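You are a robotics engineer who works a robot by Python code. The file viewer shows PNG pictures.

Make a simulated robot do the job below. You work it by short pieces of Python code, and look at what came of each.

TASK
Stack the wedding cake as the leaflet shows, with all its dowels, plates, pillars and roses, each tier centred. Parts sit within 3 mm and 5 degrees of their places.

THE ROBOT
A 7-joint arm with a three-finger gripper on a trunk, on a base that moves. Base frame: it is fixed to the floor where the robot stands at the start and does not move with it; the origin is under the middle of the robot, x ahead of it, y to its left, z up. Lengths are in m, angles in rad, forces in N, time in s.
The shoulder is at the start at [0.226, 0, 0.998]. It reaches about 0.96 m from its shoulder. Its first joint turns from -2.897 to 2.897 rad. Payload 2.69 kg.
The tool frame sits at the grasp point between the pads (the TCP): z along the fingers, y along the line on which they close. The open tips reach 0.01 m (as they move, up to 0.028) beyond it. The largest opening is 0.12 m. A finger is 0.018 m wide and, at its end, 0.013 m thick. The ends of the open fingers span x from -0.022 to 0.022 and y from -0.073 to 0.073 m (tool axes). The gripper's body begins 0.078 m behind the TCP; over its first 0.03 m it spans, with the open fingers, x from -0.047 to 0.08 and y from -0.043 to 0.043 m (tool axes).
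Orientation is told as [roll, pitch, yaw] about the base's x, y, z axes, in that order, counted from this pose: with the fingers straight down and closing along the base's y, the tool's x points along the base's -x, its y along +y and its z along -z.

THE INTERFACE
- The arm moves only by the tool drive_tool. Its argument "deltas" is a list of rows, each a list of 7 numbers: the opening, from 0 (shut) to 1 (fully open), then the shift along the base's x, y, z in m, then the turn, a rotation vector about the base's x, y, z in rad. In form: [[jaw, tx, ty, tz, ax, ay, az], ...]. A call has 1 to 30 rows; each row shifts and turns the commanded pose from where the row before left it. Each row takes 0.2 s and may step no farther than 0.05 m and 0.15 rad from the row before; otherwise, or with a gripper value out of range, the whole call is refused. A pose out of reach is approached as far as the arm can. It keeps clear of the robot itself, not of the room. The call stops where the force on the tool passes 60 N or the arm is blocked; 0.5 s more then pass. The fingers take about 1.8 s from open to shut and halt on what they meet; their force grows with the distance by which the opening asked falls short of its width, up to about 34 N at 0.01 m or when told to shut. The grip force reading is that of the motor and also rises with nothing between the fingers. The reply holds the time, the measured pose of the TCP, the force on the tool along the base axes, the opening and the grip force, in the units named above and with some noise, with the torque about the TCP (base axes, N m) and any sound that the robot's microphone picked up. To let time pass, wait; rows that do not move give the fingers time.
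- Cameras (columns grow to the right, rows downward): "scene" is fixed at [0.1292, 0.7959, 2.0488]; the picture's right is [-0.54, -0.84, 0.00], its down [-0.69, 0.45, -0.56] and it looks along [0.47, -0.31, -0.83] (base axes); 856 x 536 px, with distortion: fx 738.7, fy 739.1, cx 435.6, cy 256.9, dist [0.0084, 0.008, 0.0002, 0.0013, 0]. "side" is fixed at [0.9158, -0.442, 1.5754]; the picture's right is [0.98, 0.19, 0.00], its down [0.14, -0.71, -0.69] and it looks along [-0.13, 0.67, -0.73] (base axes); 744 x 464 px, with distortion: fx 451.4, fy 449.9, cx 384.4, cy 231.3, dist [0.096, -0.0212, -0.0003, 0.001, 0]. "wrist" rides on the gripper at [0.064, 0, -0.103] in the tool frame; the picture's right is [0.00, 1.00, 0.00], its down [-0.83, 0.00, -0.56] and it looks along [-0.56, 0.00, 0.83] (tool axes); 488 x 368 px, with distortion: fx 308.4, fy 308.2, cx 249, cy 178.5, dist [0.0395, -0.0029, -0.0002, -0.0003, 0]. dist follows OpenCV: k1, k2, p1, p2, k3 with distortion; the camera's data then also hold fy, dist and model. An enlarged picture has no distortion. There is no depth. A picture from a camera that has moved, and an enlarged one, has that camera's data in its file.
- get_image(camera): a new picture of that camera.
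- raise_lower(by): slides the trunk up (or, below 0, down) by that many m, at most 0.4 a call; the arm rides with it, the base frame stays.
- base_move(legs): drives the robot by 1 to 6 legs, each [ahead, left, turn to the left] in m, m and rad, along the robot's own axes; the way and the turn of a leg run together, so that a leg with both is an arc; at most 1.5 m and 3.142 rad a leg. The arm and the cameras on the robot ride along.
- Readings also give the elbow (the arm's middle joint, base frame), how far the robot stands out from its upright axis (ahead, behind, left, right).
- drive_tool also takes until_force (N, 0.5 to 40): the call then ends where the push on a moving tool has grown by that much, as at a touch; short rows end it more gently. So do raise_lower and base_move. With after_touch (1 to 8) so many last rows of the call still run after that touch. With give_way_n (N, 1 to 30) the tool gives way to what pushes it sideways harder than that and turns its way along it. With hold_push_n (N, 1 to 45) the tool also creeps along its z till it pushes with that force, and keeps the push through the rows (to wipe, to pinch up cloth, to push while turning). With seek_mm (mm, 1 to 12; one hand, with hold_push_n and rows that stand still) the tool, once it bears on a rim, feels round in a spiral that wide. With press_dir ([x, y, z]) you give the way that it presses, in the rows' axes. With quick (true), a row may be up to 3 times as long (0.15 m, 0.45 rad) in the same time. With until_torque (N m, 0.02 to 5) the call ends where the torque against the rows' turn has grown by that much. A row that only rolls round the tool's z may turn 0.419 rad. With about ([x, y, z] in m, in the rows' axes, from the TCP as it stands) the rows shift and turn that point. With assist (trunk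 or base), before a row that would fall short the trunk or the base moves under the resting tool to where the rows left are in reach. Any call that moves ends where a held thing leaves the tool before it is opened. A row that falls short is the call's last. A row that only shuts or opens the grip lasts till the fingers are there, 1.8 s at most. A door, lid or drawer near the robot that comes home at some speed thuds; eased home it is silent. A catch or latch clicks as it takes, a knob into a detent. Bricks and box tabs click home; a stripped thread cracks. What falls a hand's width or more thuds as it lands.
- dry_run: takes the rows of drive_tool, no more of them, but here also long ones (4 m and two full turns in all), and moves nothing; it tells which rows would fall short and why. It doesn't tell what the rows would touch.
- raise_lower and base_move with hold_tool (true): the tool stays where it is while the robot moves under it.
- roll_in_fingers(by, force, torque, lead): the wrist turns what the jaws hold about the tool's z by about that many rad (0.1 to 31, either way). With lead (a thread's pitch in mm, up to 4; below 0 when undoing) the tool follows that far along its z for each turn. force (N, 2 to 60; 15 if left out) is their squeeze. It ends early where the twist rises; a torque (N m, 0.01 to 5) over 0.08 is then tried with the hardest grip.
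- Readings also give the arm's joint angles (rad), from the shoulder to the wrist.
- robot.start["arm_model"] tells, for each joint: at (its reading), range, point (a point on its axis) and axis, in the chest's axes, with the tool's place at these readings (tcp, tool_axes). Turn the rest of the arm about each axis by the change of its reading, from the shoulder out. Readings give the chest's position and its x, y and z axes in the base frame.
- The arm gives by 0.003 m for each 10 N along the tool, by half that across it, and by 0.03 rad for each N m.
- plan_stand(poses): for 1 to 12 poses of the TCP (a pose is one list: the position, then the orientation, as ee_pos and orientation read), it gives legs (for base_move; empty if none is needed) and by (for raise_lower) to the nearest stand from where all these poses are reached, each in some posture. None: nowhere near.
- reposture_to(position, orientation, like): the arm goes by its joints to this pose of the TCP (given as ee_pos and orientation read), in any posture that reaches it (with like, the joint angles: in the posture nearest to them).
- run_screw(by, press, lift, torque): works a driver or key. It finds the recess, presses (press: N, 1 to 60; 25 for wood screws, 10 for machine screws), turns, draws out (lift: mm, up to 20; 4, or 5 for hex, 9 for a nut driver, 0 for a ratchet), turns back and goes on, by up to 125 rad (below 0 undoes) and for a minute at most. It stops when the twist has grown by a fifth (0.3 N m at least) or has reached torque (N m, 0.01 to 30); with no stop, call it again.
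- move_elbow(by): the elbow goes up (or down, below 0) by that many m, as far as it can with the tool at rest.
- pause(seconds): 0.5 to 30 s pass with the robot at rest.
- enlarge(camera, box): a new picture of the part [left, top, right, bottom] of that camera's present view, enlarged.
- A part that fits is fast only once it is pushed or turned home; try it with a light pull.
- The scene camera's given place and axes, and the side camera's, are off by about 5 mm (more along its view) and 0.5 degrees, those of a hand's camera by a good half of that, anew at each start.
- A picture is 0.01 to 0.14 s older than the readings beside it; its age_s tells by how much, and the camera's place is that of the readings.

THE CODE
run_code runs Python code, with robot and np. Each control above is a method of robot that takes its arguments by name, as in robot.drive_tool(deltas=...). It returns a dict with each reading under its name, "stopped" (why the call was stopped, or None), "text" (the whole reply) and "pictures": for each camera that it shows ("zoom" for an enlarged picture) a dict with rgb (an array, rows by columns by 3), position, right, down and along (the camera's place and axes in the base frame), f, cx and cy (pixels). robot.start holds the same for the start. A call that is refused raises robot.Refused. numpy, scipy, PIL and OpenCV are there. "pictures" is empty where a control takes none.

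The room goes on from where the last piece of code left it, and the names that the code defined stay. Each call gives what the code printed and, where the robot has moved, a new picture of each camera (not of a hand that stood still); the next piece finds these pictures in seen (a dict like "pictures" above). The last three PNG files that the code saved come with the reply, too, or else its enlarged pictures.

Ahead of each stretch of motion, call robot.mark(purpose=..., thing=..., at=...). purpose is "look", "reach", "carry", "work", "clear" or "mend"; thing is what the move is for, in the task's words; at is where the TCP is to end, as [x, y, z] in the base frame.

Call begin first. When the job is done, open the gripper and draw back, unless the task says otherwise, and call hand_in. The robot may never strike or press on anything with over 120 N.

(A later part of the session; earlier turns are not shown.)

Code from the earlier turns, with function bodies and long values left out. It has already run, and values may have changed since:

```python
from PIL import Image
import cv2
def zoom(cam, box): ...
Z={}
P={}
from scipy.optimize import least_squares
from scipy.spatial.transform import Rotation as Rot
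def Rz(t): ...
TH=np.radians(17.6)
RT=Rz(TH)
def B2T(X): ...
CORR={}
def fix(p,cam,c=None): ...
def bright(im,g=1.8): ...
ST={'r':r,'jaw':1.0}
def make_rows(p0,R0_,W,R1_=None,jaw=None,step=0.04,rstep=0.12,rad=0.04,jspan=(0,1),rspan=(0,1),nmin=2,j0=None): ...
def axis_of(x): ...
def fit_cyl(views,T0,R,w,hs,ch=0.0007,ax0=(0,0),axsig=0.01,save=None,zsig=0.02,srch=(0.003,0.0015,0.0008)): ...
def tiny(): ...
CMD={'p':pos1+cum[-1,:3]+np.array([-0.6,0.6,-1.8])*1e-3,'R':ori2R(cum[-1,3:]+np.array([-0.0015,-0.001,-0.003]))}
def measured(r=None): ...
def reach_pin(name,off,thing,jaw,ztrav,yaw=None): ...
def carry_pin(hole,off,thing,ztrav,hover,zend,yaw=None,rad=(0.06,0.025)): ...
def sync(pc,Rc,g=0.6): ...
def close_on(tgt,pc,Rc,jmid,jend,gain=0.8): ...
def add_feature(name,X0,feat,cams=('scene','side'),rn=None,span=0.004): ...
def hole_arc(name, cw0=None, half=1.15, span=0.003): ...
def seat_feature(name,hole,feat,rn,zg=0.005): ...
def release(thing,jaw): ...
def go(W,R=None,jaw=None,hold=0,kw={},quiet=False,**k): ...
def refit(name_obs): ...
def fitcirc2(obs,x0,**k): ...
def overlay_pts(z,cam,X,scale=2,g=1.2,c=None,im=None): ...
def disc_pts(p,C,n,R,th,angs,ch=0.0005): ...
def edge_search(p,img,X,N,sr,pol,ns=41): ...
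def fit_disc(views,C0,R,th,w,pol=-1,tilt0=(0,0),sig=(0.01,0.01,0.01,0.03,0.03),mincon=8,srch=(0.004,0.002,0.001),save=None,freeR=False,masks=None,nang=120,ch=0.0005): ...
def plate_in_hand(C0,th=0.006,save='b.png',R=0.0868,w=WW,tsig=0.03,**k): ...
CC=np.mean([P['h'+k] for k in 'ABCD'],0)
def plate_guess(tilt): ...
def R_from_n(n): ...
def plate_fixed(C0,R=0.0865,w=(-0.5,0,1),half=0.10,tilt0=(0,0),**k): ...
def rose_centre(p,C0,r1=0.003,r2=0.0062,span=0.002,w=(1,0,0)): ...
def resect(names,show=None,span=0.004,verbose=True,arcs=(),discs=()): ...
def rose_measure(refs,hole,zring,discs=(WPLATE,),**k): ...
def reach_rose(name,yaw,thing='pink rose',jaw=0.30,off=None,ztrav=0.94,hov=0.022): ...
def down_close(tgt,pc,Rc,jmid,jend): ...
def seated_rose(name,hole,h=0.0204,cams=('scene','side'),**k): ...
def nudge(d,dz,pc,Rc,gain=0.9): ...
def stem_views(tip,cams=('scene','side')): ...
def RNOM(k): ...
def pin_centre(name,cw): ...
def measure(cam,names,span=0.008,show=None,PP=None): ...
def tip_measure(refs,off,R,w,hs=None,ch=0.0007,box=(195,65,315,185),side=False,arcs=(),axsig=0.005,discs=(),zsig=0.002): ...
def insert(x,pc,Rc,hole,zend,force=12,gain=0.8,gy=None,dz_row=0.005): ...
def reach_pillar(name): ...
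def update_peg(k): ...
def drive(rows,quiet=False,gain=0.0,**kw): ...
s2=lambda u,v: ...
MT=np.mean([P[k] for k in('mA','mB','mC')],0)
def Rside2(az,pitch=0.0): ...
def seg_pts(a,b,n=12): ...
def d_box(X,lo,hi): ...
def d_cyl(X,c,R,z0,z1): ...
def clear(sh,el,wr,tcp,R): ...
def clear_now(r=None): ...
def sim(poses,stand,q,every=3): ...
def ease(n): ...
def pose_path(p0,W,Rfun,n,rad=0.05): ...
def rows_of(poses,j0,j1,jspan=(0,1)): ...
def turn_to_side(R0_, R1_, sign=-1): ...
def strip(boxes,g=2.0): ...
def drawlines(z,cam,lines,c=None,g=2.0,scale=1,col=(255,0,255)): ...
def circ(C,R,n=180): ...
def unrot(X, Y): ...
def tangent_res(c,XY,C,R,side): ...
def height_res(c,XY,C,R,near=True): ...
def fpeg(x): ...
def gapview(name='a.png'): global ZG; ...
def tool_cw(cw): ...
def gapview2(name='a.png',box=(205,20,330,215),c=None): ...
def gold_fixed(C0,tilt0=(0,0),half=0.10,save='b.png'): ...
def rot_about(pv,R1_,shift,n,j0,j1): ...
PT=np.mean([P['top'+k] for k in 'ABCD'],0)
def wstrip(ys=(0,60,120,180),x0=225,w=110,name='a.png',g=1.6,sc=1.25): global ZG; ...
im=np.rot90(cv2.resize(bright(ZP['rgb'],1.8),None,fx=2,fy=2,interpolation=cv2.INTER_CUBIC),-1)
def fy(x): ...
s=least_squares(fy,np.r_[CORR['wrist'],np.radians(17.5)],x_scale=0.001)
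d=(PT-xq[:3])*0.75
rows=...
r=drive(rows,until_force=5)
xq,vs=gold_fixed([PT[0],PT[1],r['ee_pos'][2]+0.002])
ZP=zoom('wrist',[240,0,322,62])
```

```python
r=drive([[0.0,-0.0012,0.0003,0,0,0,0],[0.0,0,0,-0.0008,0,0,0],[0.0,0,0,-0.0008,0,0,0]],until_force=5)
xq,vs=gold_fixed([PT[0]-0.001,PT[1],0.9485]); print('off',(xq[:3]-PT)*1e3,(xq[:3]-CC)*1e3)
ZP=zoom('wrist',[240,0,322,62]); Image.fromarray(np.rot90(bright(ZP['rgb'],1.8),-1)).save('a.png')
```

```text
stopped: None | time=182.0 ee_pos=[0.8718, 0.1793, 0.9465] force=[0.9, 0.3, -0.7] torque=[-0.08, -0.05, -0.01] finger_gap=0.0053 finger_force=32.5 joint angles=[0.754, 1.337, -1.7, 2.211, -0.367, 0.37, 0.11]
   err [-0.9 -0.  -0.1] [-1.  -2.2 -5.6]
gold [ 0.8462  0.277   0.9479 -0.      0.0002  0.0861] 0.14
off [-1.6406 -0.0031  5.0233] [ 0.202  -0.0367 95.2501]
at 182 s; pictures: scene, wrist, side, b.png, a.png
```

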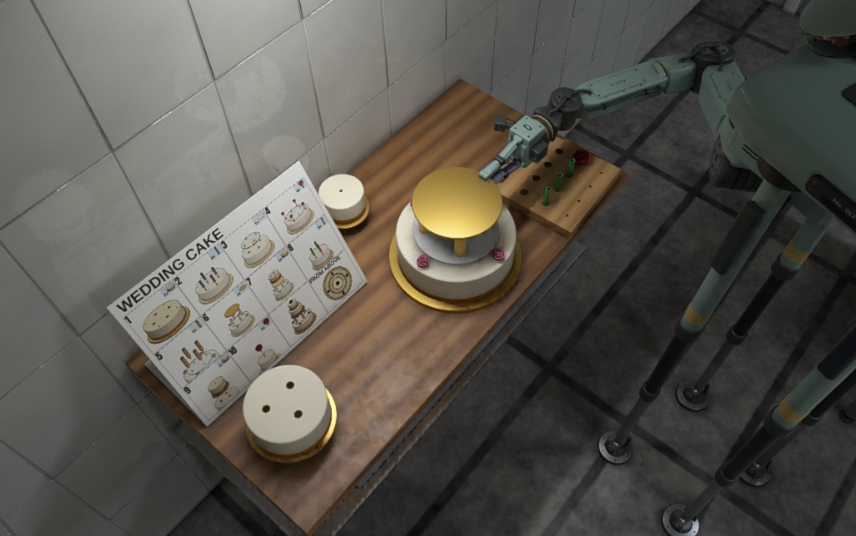

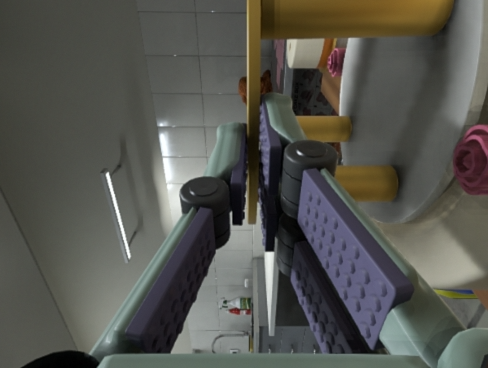

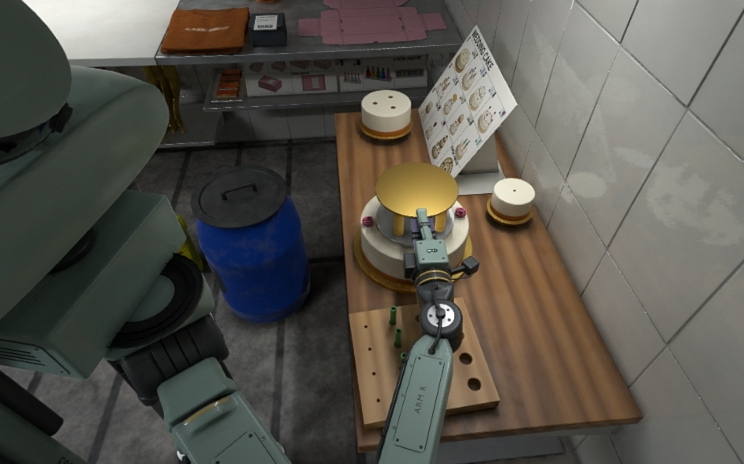

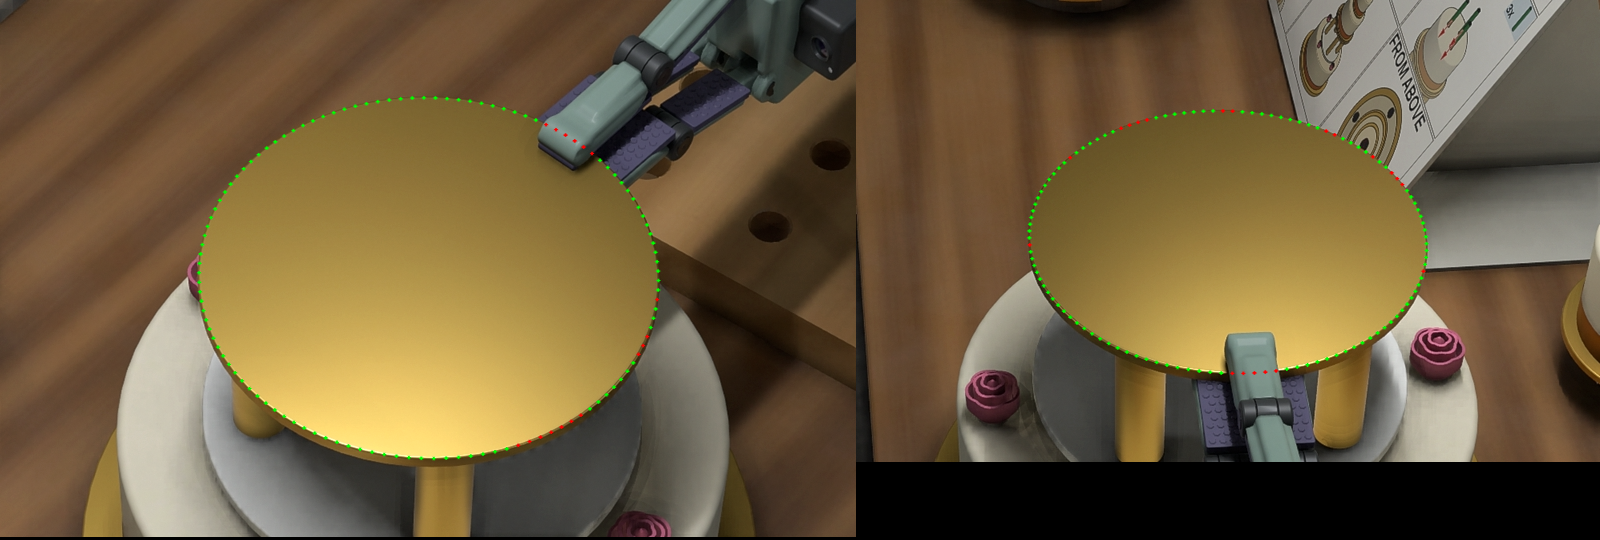

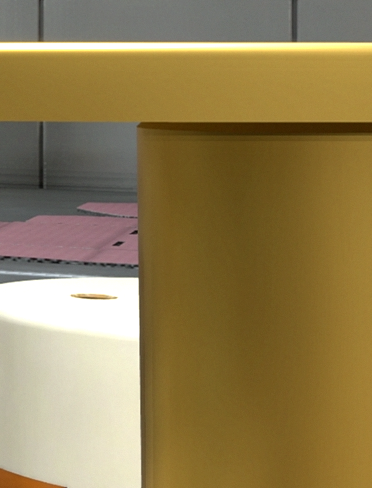

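```python
zd=zoom('side',[325,90,449,167]); Z['d_mid2']=zd; zs=zoom('scene',[225,380,368,469]); Z['s_mid2']=zs
MB=np.r_[MT[:2],0.7955]
L=[circ(MB,0.0813,90),circ(MB-[0,0,0.005],0.0813,90),circ(np.r_[MT[:2],0.760],0.055,90),circ(np.r_[MT[:2],0.760],0.065,90),circ(MT,0.0675,90),circ(MT-[0,0,0.005],0.0725,90)]
Image.fromarray(drawlines(zd,'side',L,g=2.2,scale=2,col=(0,255,255))).save('a.png')
Image.fromarray(drawlines(zs,'scene',L,g=1.8,scale=1.6,col=(0,255,255))).save('b.png')
xm,e,sd=fit_disc([fix(Z['s_mid'],'scene'),fix(Z['d_mid'],'side')],MB,0.0813,0.0005,(0.5,0.5,-1),freeR=True,sig=(.01,.01,.01,0.003,0.003),ch=0.0002,mincon=4,save='c.png',srch=(0.002,0.001)); print(xm,e)
```

```text
[ 0.6987  0.7337  0.7928 -0.0338  0.0064  0.0813] 0.15738084177150494
at 182 s; pictures: a.png, b.png, c.png
```

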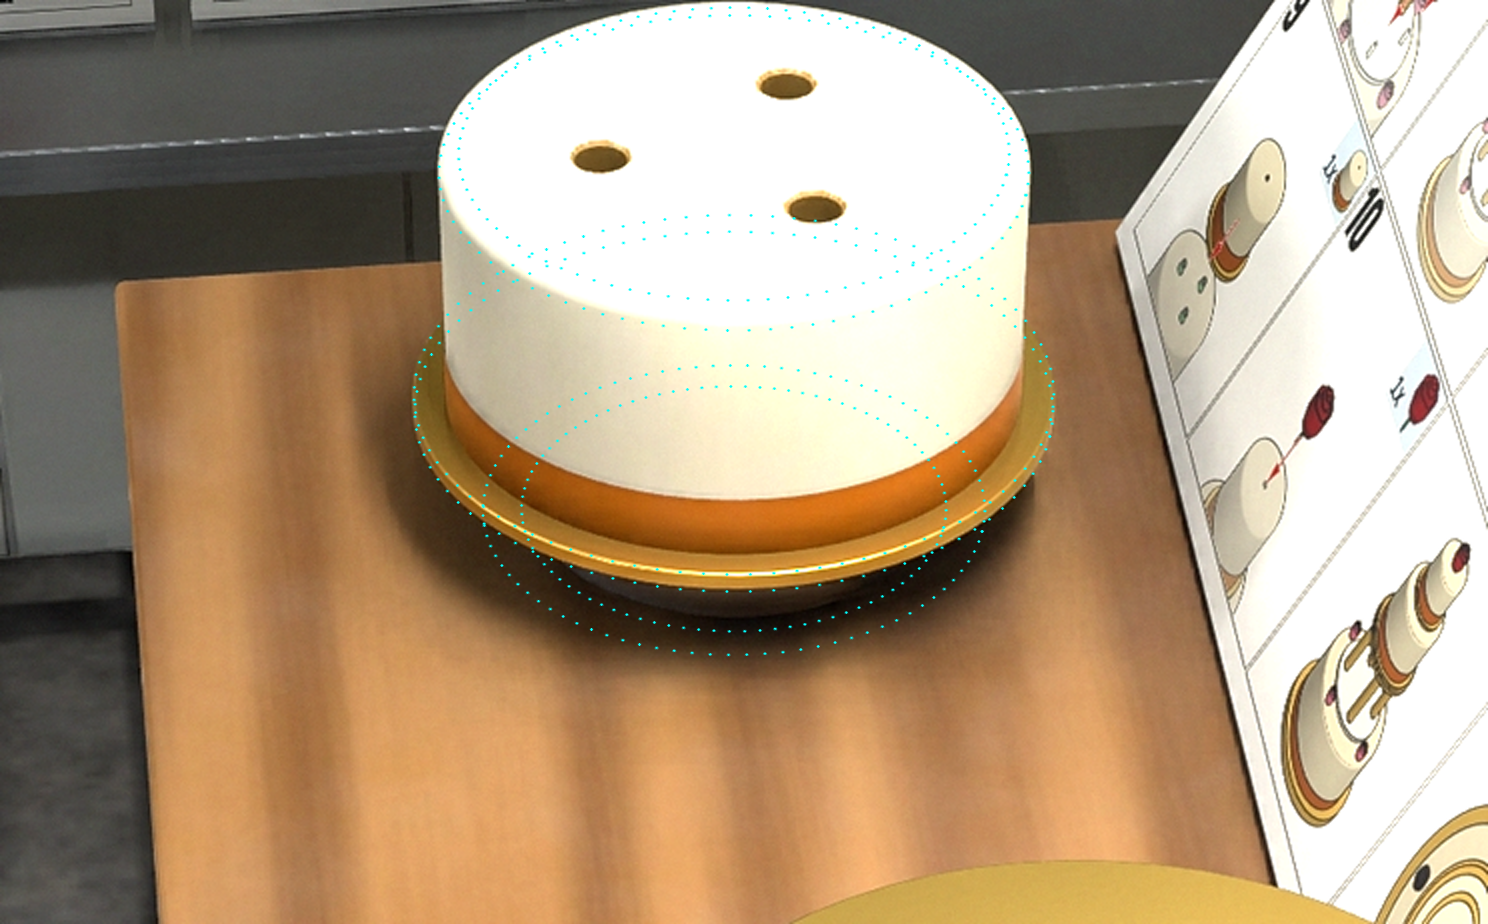

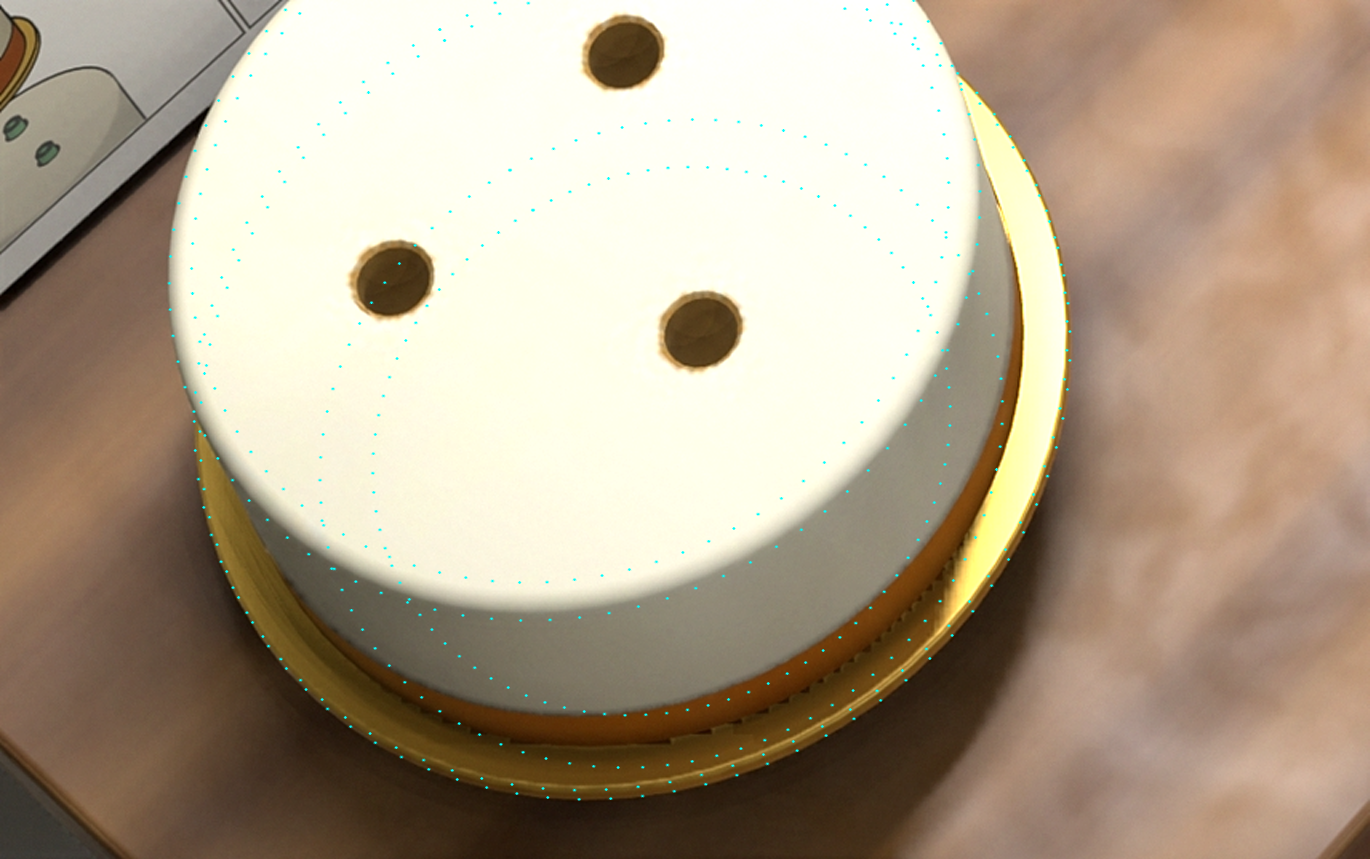

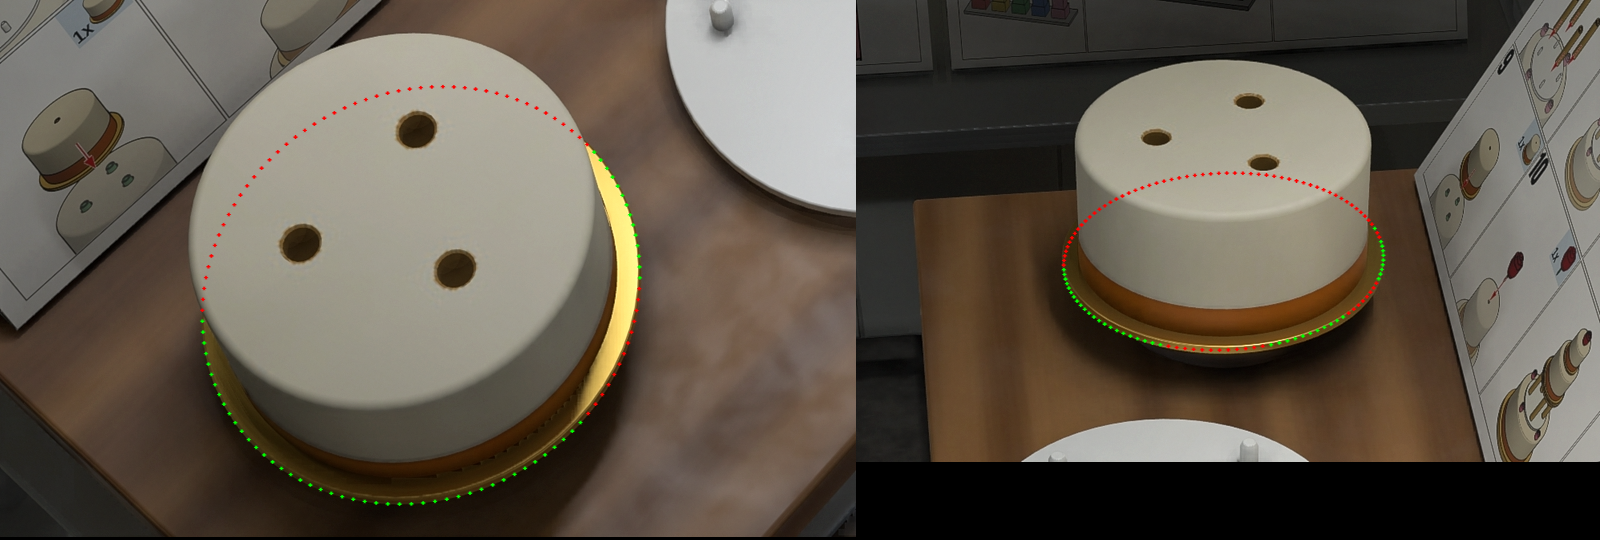

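```python
pm,Rm=measured(); CMD['p']=pm.copy(); CMD['R']=Rm.copy()
zt=Rm[:,2].copy(); zt[2]=0
robot.mark(purpose='clear',thing='gold plate',at=list(map(float,pm-zt*0.055)))
rows=[[0.17,0,0,0,0,0,0]]+make_rows(pm,Rm,[pm-zt*0.055],None,0.30,step=0.025,j0=0.17)
r=drive(rows); clear_now()
xq,vs=gold_fixed([CC[0],CC[1],0.948]); print('off',(xq[:3]-CC)*1e3); GOLD=xq[:3].copy()
GAM=np.radians(30); AZM=TH+GAM; RM=Rside2(AZM); zm=RM[:,2]
standM=[0.016,0.048,-0.012,1.03]
shift=np.array([standM[0]-0.3553,standM[1]+0.1807,0])
p0=CMD['p']+shift; Rs=CMD['R']; rv=Rot.from_matrix(RM@Rs.T).as_rotvec()
preM=np.r_[MT[:2],0.8275]-zm*(0.0813+0.022+0.03)
path=pose_path(p0,[preM-zm*0.07+[0,0,0.02],preM],lambda u:Rot.from_rotvec(rv*min(1,u/0.85)).as_matrix()@Rs,14,rad=0.08)
print(B2T(p0),B2T(preM))
q=sim(path,standM,np.array(r['joint angles']),2)
gM=np.r_[MT[:2],0.8275]-zm*0.082; putM=np.r_[CC[:2],0.985]-zm*(0.082+0.031)
q=sim(pose_path(preM,[gM,gM+[0,0,0.2],putM+[0,0,0.04],putM,putM-zm*0.04],lambda u:RM,24),standM,q)
```

```text
stopped: None | time=183.8 ee_pos=[0.885, 0.1255, 0.9458] force=[0.6, -0.7, 0.2] torque=[0.01, 0.0, 0.02] finger_gap=0.0359 finger_force=0.1 joint angles=[0.902, 1.33, -1.7, 2.218, -0.351, 0.517, 0.094]
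   err [-1.1 -0.5 -0.7] [ 0.7 -0.   3.2]
   elbow [-0.081 -0.24   0.939] wrist [0.141 0.046 0.945] clear (('wrist', 'greens'), 0.049)
gold [ 0.8471  0.2771  0.9477 -0.0011 -0.0028  0.0861] 0.15
off [ 1.0739  0.0662 95.0508]
[-0.1007  0.5998  0.9462] [0.043  0.848  0.8275]
0 0.0 [ 0.91  1.33 -1.7   2.24 -0.36  0.5   0.09] el [-0.33  0.08  0.94] (('cam', 'big'), 0.079)
2 0.0 [ 0.87  1.32 -1.75  2.28 -0.4   0.29  0.1 ] el [-0.32  0.09  0.94] (('cam', 'big'), 0.079)
4 0.0 [ 0.73  1.32 -1.83  2.33 -0.45 -0.1   0.08] el [-0.28  0.11  0.93] (('cam', 'big'), 0.088)
6 0.0 [ 0.55  1.27 -1.88  2.32 -0.46 -0.48  0.03] el [-0.23  0.16  0.91] (('cam', 'big'), 0.11)
8 0.0 [ 0.34  1.17 -1.87  2.25 -0.47 -0.81 -0.04] el [-0.2   0.22  0.88] (('cam', 'table'), 0.101)
10 0.0 [ 0.12  1.05 -1.8   2.1  -0.51 -1.05 -0.09] el [-0.19  0.29  0.84] (('cam', 'table'), 0.084)
12 0.0 [-0.07  1.   -1.7   1.9  -0.55 -1.14 -0.08] el [-0.18  0.35  0.83] (('wrist', 'table'), 0.058)
14 0.0 [-0.12  1.   -1.66  1.78 -0.56 -1.08 -0.05] el [-0.18  0.37  0.83] (('wrist', 'table'), 0.034)
0 0.0 [-0.12  1.   -1.66  1.78 -0.56 -1.08 -0.05] el [-0.18  0.37  0.83] (('wrist', 'table'), 0.034)
3 0.0 [-0.22  1.09 -1.55  1.66 -0.44 -1.02 -0.07] el [-0.16  0.4   0.86] (('wrist', 'table'), 0.052)
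6 0.0 [-0.23  1.24 -1.43  1.74 -0.21 -1.09 -0.21] el [-0.14  0.4   0.92] (('elbow', 'big'), 0.102)
9 0.0 [-0.06  1.29 -1.38  1.94 -0.07 -1.12 -0.31] el [-0.14  0.34  0.94] (('elbow', 'big'), 0.118)
12 0.0 [ 0.24  1.26 -1.4   2.15  0.   -1.04 -0.36] el [-0.17  0.24  0.92] (('cam', 'stack'), 0.116)
15 0.0 [ 0.56  1.25 -1.43  2.29  0.11 -0.88 -0.41] el [-0.23  0.15  0.92] (('cam', 'stack'), 0.076)
18 0.0 [ 0.88  1.29 -1.46  2.34  0.25 -0.64 -0.46] el [-0.32  0.08  0.94] (('wrist', 'stack'), 0.076)
21 0.0 [ 1.15  1.4  -1.52  2.29  0.39 -0.32 -0.5 ] el [-0.41  0.04  0.97] (('wrist', 'stack'), 0.099)
24 0.0 [ 1.33  1.37 -1.63  2.34  0.36 -0.19 -0.55] el [-0.47  0.04  0.96] (('wrist', 'big'), 0.129)
at 184 s; pictures: scene, wrist, side, b.png
```

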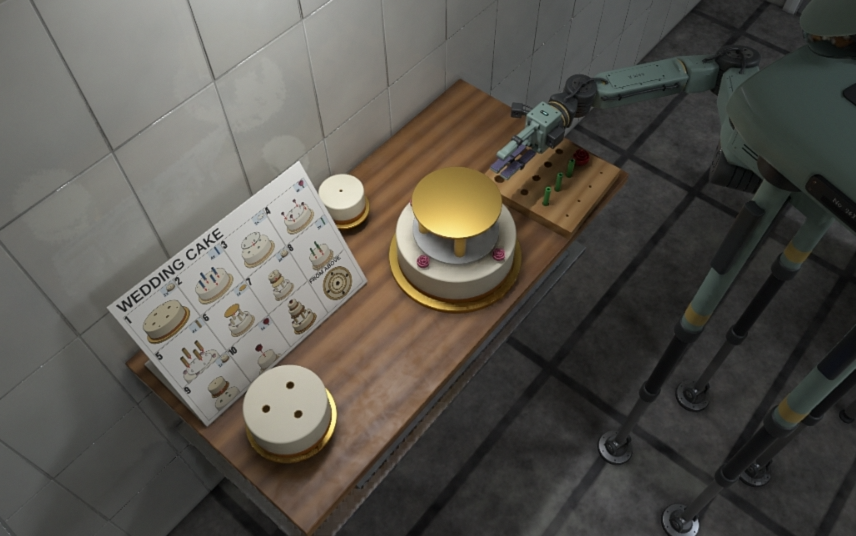

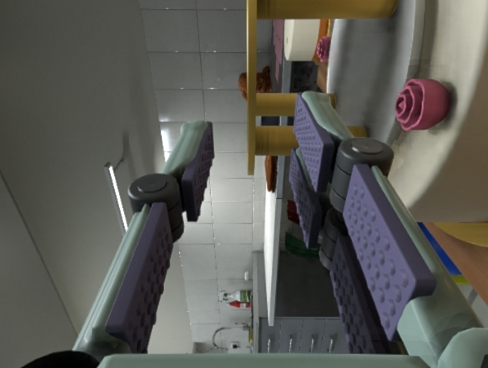

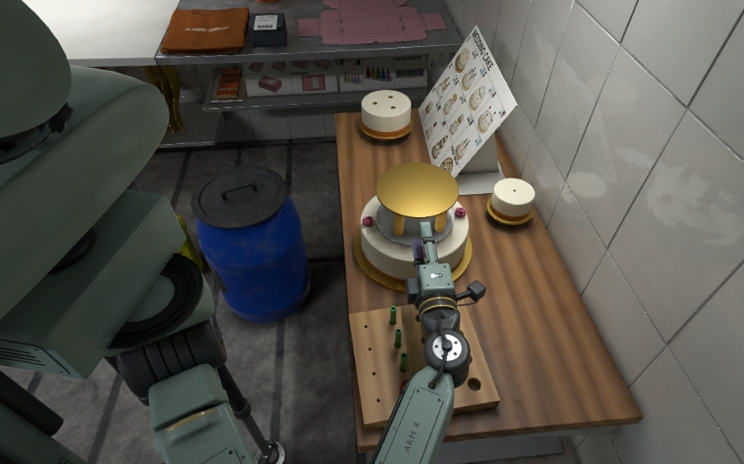

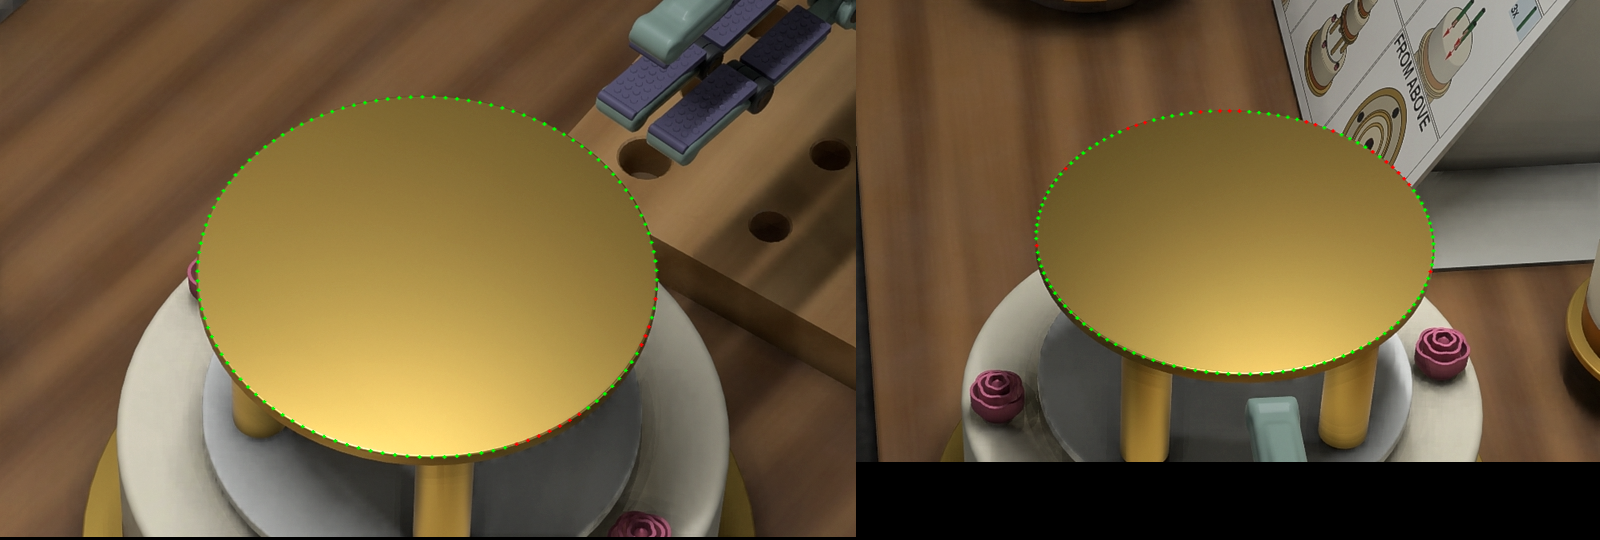

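```python
import inspect
from PIL import Image
for c in ['scene','side']:
    im=robot.get_image(camera=c)['pictures'][c]['rgb']
    Image.fromarray(im.astype('uint8')).resize((im.shape[1]*3//2,im.shape[0]*3//2),Image.LANCZOS).save(f'/tmp/{c}.png')
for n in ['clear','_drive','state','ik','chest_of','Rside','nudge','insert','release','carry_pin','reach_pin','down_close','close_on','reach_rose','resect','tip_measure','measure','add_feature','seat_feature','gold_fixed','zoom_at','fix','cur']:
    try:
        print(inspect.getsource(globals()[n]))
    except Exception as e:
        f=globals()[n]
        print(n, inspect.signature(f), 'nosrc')
```

```text
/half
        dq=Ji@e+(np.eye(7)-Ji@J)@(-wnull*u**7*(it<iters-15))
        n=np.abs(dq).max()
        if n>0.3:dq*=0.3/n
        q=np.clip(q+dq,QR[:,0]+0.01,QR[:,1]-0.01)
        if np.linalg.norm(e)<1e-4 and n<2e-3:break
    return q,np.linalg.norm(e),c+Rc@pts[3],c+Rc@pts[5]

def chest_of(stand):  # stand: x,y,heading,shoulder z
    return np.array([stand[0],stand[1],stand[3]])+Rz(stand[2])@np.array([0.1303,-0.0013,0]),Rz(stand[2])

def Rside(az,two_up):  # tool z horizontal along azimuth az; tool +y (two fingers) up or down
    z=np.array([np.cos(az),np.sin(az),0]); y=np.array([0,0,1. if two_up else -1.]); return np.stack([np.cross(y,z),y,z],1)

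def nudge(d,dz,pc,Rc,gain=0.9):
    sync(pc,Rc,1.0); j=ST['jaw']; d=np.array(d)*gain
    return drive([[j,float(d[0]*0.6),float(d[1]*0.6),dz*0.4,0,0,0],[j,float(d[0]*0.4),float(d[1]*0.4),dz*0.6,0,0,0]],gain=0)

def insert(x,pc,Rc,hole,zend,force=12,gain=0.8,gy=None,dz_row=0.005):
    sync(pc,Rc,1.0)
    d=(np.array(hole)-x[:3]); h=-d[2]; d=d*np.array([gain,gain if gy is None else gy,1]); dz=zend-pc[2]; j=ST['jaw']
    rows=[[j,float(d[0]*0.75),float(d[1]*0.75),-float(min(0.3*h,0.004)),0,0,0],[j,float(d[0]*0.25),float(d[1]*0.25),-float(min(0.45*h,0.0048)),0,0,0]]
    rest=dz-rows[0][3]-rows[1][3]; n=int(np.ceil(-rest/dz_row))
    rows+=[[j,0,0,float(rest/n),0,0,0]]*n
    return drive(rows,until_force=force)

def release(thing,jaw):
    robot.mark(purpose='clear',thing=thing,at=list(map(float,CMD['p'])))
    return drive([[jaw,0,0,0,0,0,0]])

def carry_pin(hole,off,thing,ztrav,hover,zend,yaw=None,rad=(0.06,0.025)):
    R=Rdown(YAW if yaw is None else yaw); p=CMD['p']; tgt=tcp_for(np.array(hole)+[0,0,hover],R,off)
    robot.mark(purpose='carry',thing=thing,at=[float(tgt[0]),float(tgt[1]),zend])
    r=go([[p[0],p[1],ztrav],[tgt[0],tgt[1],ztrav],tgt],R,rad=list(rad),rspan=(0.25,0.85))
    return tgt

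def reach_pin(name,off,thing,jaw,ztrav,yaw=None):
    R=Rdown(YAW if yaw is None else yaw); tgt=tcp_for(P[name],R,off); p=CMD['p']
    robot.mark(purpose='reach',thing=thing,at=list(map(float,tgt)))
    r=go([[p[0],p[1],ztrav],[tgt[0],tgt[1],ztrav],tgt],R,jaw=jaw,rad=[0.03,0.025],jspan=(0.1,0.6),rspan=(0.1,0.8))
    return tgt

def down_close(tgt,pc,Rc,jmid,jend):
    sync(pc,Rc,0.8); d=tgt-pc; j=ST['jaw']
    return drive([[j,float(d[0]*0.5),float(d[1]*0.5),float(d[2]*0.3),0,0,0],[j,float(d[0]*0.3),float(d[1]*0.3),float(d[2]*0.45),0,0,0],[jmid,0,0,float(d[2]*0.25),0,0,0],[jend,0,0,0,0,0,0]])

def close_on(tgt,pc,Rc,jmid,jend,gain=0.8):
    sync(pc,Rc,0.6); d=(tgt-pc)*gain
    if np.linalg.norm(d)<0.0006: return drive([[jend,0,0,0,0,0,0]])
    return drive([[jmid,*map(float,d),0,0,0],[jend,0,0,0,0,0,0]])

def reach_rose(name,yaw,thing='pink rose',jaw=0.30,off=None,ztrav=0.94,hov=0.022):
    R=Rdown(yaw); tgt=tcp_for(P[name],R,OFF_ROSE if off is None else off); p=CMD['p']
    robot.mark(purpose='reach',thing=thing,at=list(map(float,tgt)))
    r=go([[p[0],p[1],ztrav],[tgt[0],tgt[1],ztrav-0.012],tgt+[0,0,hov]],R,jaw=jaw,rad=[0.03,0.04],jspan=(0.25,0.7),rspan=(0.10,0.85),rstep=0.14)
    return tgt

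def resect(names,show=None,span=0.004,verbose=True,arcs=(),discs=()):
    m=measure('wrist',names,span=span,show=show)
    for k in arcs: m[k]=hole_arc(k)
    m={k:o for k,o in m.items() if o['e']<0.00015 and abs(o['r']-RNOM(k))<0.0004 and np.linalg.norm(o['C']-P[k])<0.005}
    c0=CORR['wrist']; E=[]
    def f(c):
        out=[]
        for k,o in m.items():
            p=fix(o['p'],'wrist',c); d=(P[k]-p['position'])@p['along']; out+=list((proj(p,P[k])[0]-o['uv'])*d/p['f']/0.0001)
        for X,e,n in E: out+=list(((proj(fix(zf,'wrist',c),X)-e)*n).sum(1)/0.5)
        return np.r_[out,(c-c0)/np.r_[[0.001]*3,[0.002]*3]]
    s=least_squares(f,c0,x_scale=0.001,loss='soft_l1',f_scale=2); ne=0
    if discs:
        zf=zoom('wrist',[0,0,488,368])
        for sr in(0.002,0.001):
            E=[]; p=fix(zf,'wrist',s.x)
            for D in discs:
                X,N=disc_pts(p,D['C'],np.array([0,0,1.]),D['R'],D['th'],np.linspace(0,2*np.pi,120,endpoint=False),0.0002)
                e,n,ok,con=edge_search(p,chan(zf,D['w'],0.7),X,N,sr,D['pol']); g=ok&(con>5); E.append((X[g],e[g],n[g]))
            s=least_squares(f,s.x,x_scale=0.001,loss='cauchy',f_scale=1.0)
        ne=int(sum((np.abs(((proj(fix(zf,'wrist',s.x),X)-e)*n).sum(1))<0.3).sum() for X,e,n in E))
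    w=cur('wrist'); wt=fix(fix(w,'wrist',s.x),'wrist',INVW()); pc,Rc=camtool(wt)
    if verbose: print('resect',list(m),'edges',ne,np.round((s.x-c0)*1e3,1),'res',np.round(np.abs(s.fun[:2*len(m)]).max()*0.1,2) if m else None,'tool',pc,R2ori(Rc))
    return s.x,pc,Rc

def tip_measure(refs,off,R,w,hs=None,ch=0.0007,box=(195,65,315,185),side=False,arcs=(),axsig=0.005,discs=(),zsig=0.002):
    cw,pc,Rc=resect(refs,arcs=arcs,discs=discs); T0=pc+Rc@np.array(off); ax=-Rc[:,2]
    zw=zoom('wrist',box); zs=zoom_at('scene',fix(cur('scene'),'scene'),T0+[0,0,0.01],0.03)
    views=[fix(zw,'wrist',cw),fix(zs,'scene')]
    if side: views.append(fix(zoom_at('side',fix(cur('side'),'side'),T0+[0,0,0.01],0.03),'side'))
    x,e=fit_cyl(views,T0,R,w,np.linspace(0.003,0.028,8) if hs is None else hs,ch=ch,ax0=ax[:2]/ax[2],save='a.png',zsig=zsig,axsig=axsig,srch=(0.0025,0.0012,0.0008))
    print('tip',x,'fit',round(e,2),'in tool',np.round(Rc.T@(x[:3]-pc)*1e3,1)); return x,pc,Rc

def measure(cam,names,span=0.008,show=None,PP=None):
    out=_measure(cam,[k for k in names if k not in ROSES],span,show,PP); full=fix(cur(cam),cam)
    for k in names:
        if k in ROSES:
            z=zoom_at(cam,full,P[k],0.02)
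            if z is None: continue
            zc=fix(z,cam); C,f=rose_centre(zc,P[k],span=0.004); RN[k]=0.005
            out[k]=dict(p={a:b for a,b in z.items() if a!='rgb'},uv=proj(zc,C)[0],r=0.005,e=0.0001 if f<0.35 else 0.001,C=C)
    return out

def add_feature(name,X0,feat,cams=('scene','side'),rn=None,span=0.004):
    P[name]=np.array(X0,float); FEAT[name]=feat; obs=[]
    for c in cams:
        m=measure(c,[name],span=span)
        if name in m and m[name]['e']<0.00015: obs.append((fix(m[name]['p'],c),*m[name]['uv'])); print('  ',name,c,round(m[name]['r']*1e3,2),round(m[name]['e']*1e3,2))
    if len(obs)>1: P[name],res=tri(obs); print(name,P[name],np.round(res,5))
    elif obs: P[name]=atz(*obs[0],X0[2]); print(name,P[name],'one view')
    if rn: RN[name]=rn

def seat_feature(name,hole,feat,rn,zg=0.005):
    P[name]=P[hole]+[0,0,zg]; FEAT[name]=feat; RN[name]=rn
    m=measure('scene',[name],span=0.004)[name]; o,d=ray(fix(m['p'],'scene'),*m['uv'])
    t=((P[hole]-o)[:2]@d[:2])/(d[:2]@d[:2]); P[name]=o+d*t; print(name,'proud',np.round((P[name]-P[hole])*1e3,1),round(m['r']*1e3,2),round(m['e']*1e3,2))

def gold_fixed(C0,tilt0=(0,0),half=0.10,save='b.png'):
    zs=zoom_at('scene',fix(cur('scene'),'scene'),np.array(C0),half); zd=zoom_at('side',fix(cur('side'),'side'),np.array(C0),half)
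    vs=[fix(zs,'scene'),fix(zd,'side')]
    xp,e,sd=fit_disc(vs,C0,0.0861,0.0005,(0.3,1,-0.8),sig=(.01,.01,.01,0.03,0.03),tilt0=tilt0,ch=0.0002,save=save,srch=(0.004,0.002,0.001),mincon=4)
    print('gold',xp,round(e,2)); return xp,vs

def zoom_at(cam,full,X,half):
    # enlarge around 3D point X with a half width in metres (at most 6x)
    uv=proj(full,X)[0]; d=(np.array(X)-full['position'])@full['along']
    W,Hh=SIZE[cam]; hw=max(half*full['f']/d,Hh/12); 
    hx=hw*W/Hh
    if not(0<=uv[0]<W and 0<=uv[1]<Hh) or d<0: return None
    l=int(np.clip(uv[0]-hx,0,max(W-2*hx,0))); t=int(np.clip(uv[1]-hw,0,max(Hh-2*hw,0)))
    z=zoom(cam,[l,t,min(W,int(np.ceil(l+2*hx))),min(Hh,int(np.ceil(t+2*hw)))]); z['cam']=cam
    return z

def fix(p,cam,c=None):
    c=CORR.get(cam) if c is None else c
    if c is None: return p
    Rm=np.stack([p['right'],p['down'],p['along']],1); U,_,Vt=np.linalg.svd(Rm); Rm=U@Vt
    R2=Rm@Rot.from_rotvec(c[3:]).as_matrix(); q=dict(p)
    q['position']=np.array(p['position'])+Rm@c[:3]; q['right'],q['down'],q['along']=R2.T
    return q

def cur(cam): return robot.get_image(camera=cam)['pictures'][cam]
at 184 s; pictures: scene.png, side.png
```

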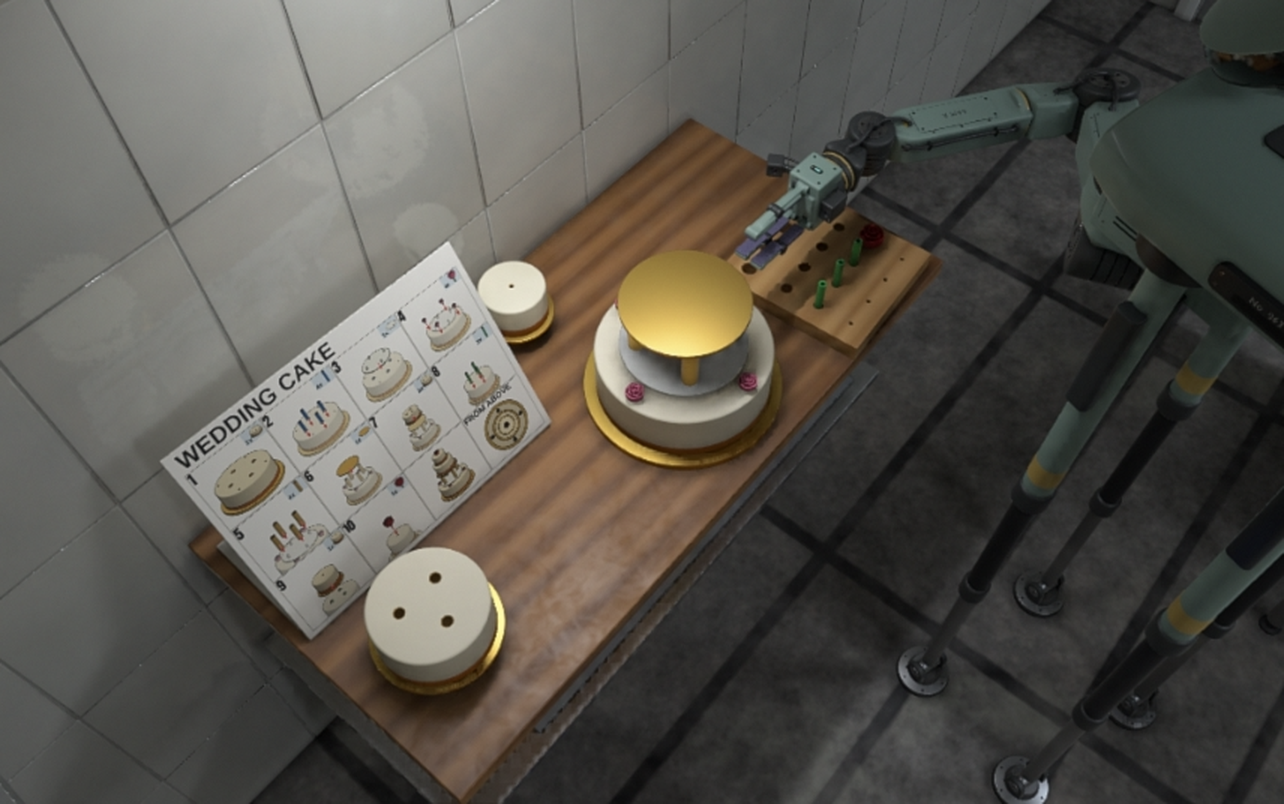

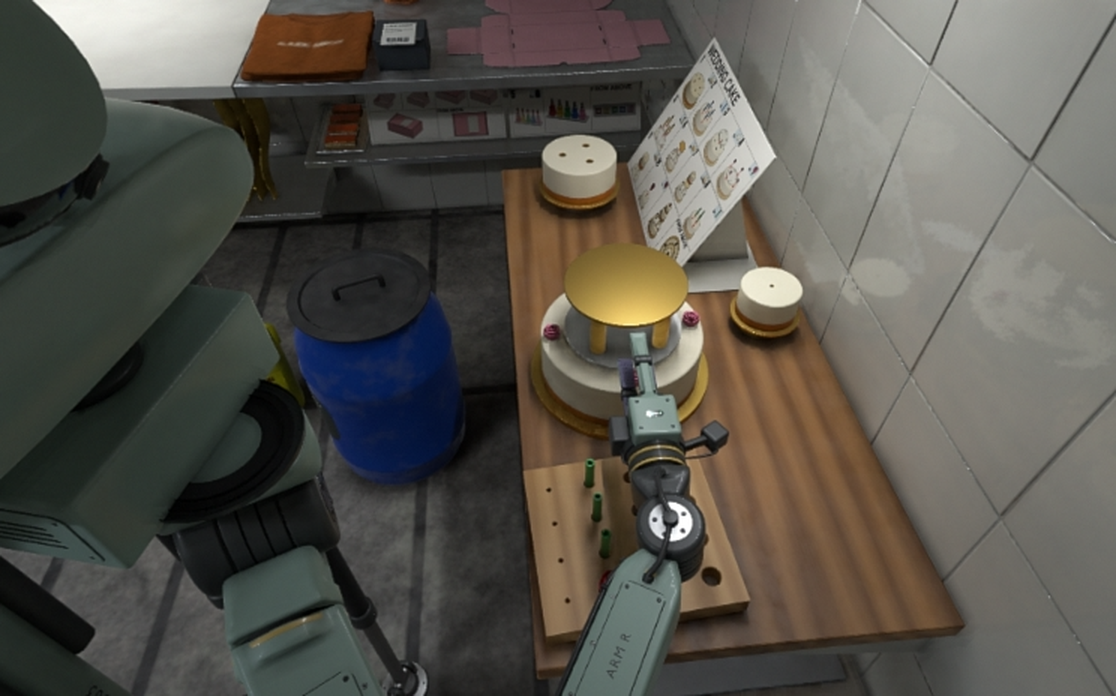

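```python
RM=Rside2(AZM)
gM=np.array([P['mA'],P['mB'],P['mC']]).mean(0); print(gM,MT)
robot.mark(purpose='reach',thing='middle tier',at=list(map(float,np.array([MT[0],MT[1],0.8275])-zm*0.082)))
h=ST['r']['robot x, y, heading'][2]
l1=Rz(-h)@RT@np.array([-0.20,0.03,0]); l2=Rz(-h)@RT@np.array([-0.055,0.295,0])
r=robot.base_move(legs=[[float(l1[0]),float(l1[1]),0],[float(l2[0]),float(l2[1]),0]]); ST['r']=r
print(r['text'])
CMD['p'],CMD['R']=measured()
print(CMD, B2T(CMD['p'])); clear_now()
```

```text
[0.6985 0.7337 0.8634] [0.6985 0.7337 0.8634]
time: 187.7
ee_pos: [0.5455, 0.3565, 0.9443]
orientation: [-1.569, -0.002, -2.885]
force: [0.3, -0.3, -0.7]
torque: [-0.03, 0.0, 0.03]
finger_gap: 0.0359
finger_force: 0.1
joint angles: [0.902, 1.33, -1.7, 2.217, -0.349, 0.518, 0.094]
elbow: [0.48, -0.2122, 0.938]
trunk travel left (down, up): [-0.607, 0.007]
robot x, y, heading: [0.0152, 0.0461, -0.013]
stands out: [0.643, 0.306, 0.349, 0.319]
chest position: [0.1403, 0.0447, 1.0295]
chest axes: [[0.9999, -0.0136, -0.0001], [0.0136, 0.9999, 0.0003], [0.0001, -0.0003, 1.0]]
{'p': array([0.5464, 0.3565, 0.945 ]), 'R': array([[ 0.9676,  0.0019, -0.2523],
       [ 0.2523, -0.0008,  0.9676],
       [ 0.0016, -1.    , -0.0012]])} [-0.1006  0.601   0.945 ]
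   elbow [-0.335  0.079  0.939] wrist [-0.113  0.365  0.946] clear (('cam', 'big'), 0.079)
at 188 s; pictures: scene, wrist, side
```

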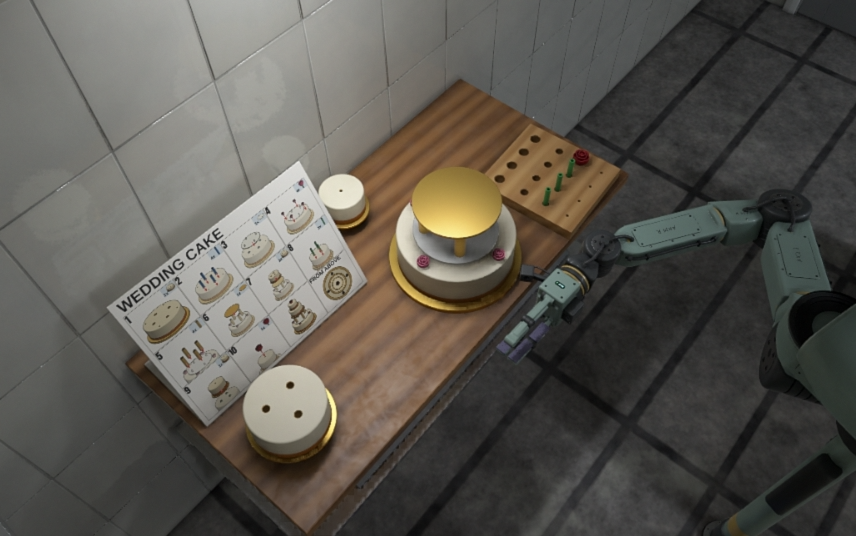

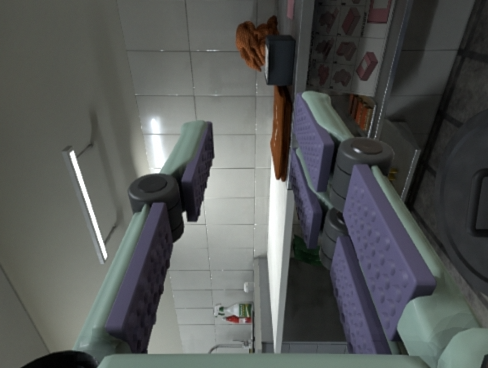

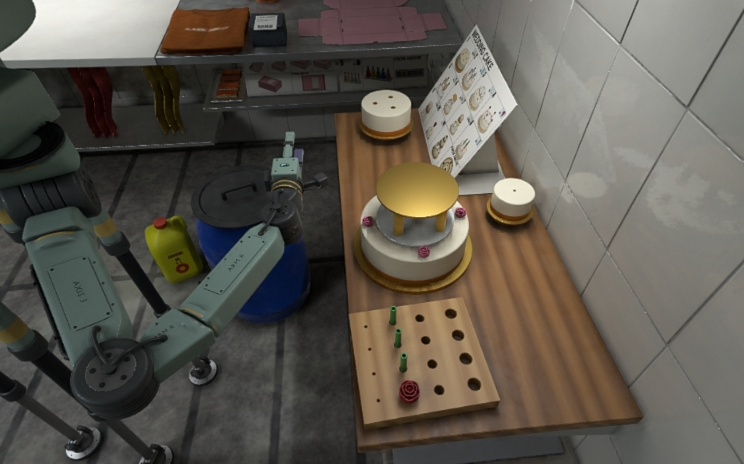

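```python
R0_=CMD['R'].copy(); rv=Rot.from_matrix(RM@R0_.T).as_rotvec()
Rf=lambda u:Rot.from_rotvec(rv*min(1,u/0.8)).as_matrix()@R0_
poses=pose_path(CMD['p'],[preM-zm*0.07+[0,0,0.02],preM],Rf,14,rad=0.05)
rows=rows_of(poses,ST['jaw'],0.70,jspan=(0.1,0.8))
print(np.round(np.array(rows),3))
stand=[0.0152,0.0461,-0.013,1.0295]
q=sim(poses,stand,np.array(ST['r']['joint angles']),every=2)
print(robot.dry_run(deltas=rows)['text'])
```

```text
[[ 0.3    0.001  0.008 -0.004  0.     0.    -0.035]
 [ 0.3    0.001  0.02  -0.009  0.     0.    -0.085]
 [ 0.344  0.002  0.023 -0.01   0.     0.    -0.1  ]
 [ 0.39   0.002  0.023 -0.01   0.     0.    -0.1  ]
 [ 0.436  0.002  0.023 -0.01   0.     0.    -0.1  ]
 [ 0.482  0.002  0.023 -0.01   0.     0.    -0.1  ]
 [ 0.529  0.002  0.023 -0.01   0.     0.    -0.1  ]
 [ 0.575  0.002  0.023 -0.01   0.     0.    -0.1  ]
 [ 0.621  0.002  0.023 -0.01   0.     0.    -0.1  ]
 [ 0.667  0.006  0.023 -0.01   0.     0.    -0.1  ]
 [ 0.7    0.01   0.022 -0.009  0.     0.    -0.072]
 [ 0.7    0.014  0.02  -0.008  0.     0.     0.   ]
 [ 0.7    0.014  0.016 -0.006  0.     0.     0.   ]
 [ 0.7    0.006  0.006 -0.002  0.     0.     0.   ]]
0 0.0001 [ 0.9   1.33 -1.7   2.23 -0.36  0.5   0.09] el [-0.33  0.08  0.94] (('cam', 'big'), 0.078)
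2 0.0 [ 0.85  1.32 -1.75  2.28 -0.4   0.27  0.09] el [-0.32  0.09  0.93] (('cam', 'big'), 0.079)
4 0.0 [ 0.72  1.32 -1.84  2.33 -0.45 -0.13  0.08] el [-0.28  0.11  0.93] (('cam', 'big'), 0.089)
6 0.0 [ 0.53  1.27 -1.89  2.32 -0.45 -0.53  0.03] el [-0.23  0.16  0.91] (('cam', 'big'), 0.113)
8 0.0 [ 0.31  1.16 -1.87  2.24 -0.47 -0.87 -0.05] el [-0.2   0.23  0.88] (('cam', 'table'), 0.103)
10 0.0 [ 0.07  1.03 -1.78  2.08 -0.52 -1.13 -0.1 ] el [-0.19  0.31  0.84] (('cam', 'table'), 0.089)
12 0.0 [-0.08  1.   -1.7   1.89 -0.55 -1.14 -0.07] el [-0.18  0.35  0.83] (('wrist', 'table'), 0.058)
14 0.0 [-0.13  1.01 -1.66  1.78 -0.55 -1.08 -0.04] el [-0.18  0.37  0.83] (('wrist', 'table'), 0.034)
every row is in reach
at 188 s; pictures: scene, wrist, side
```

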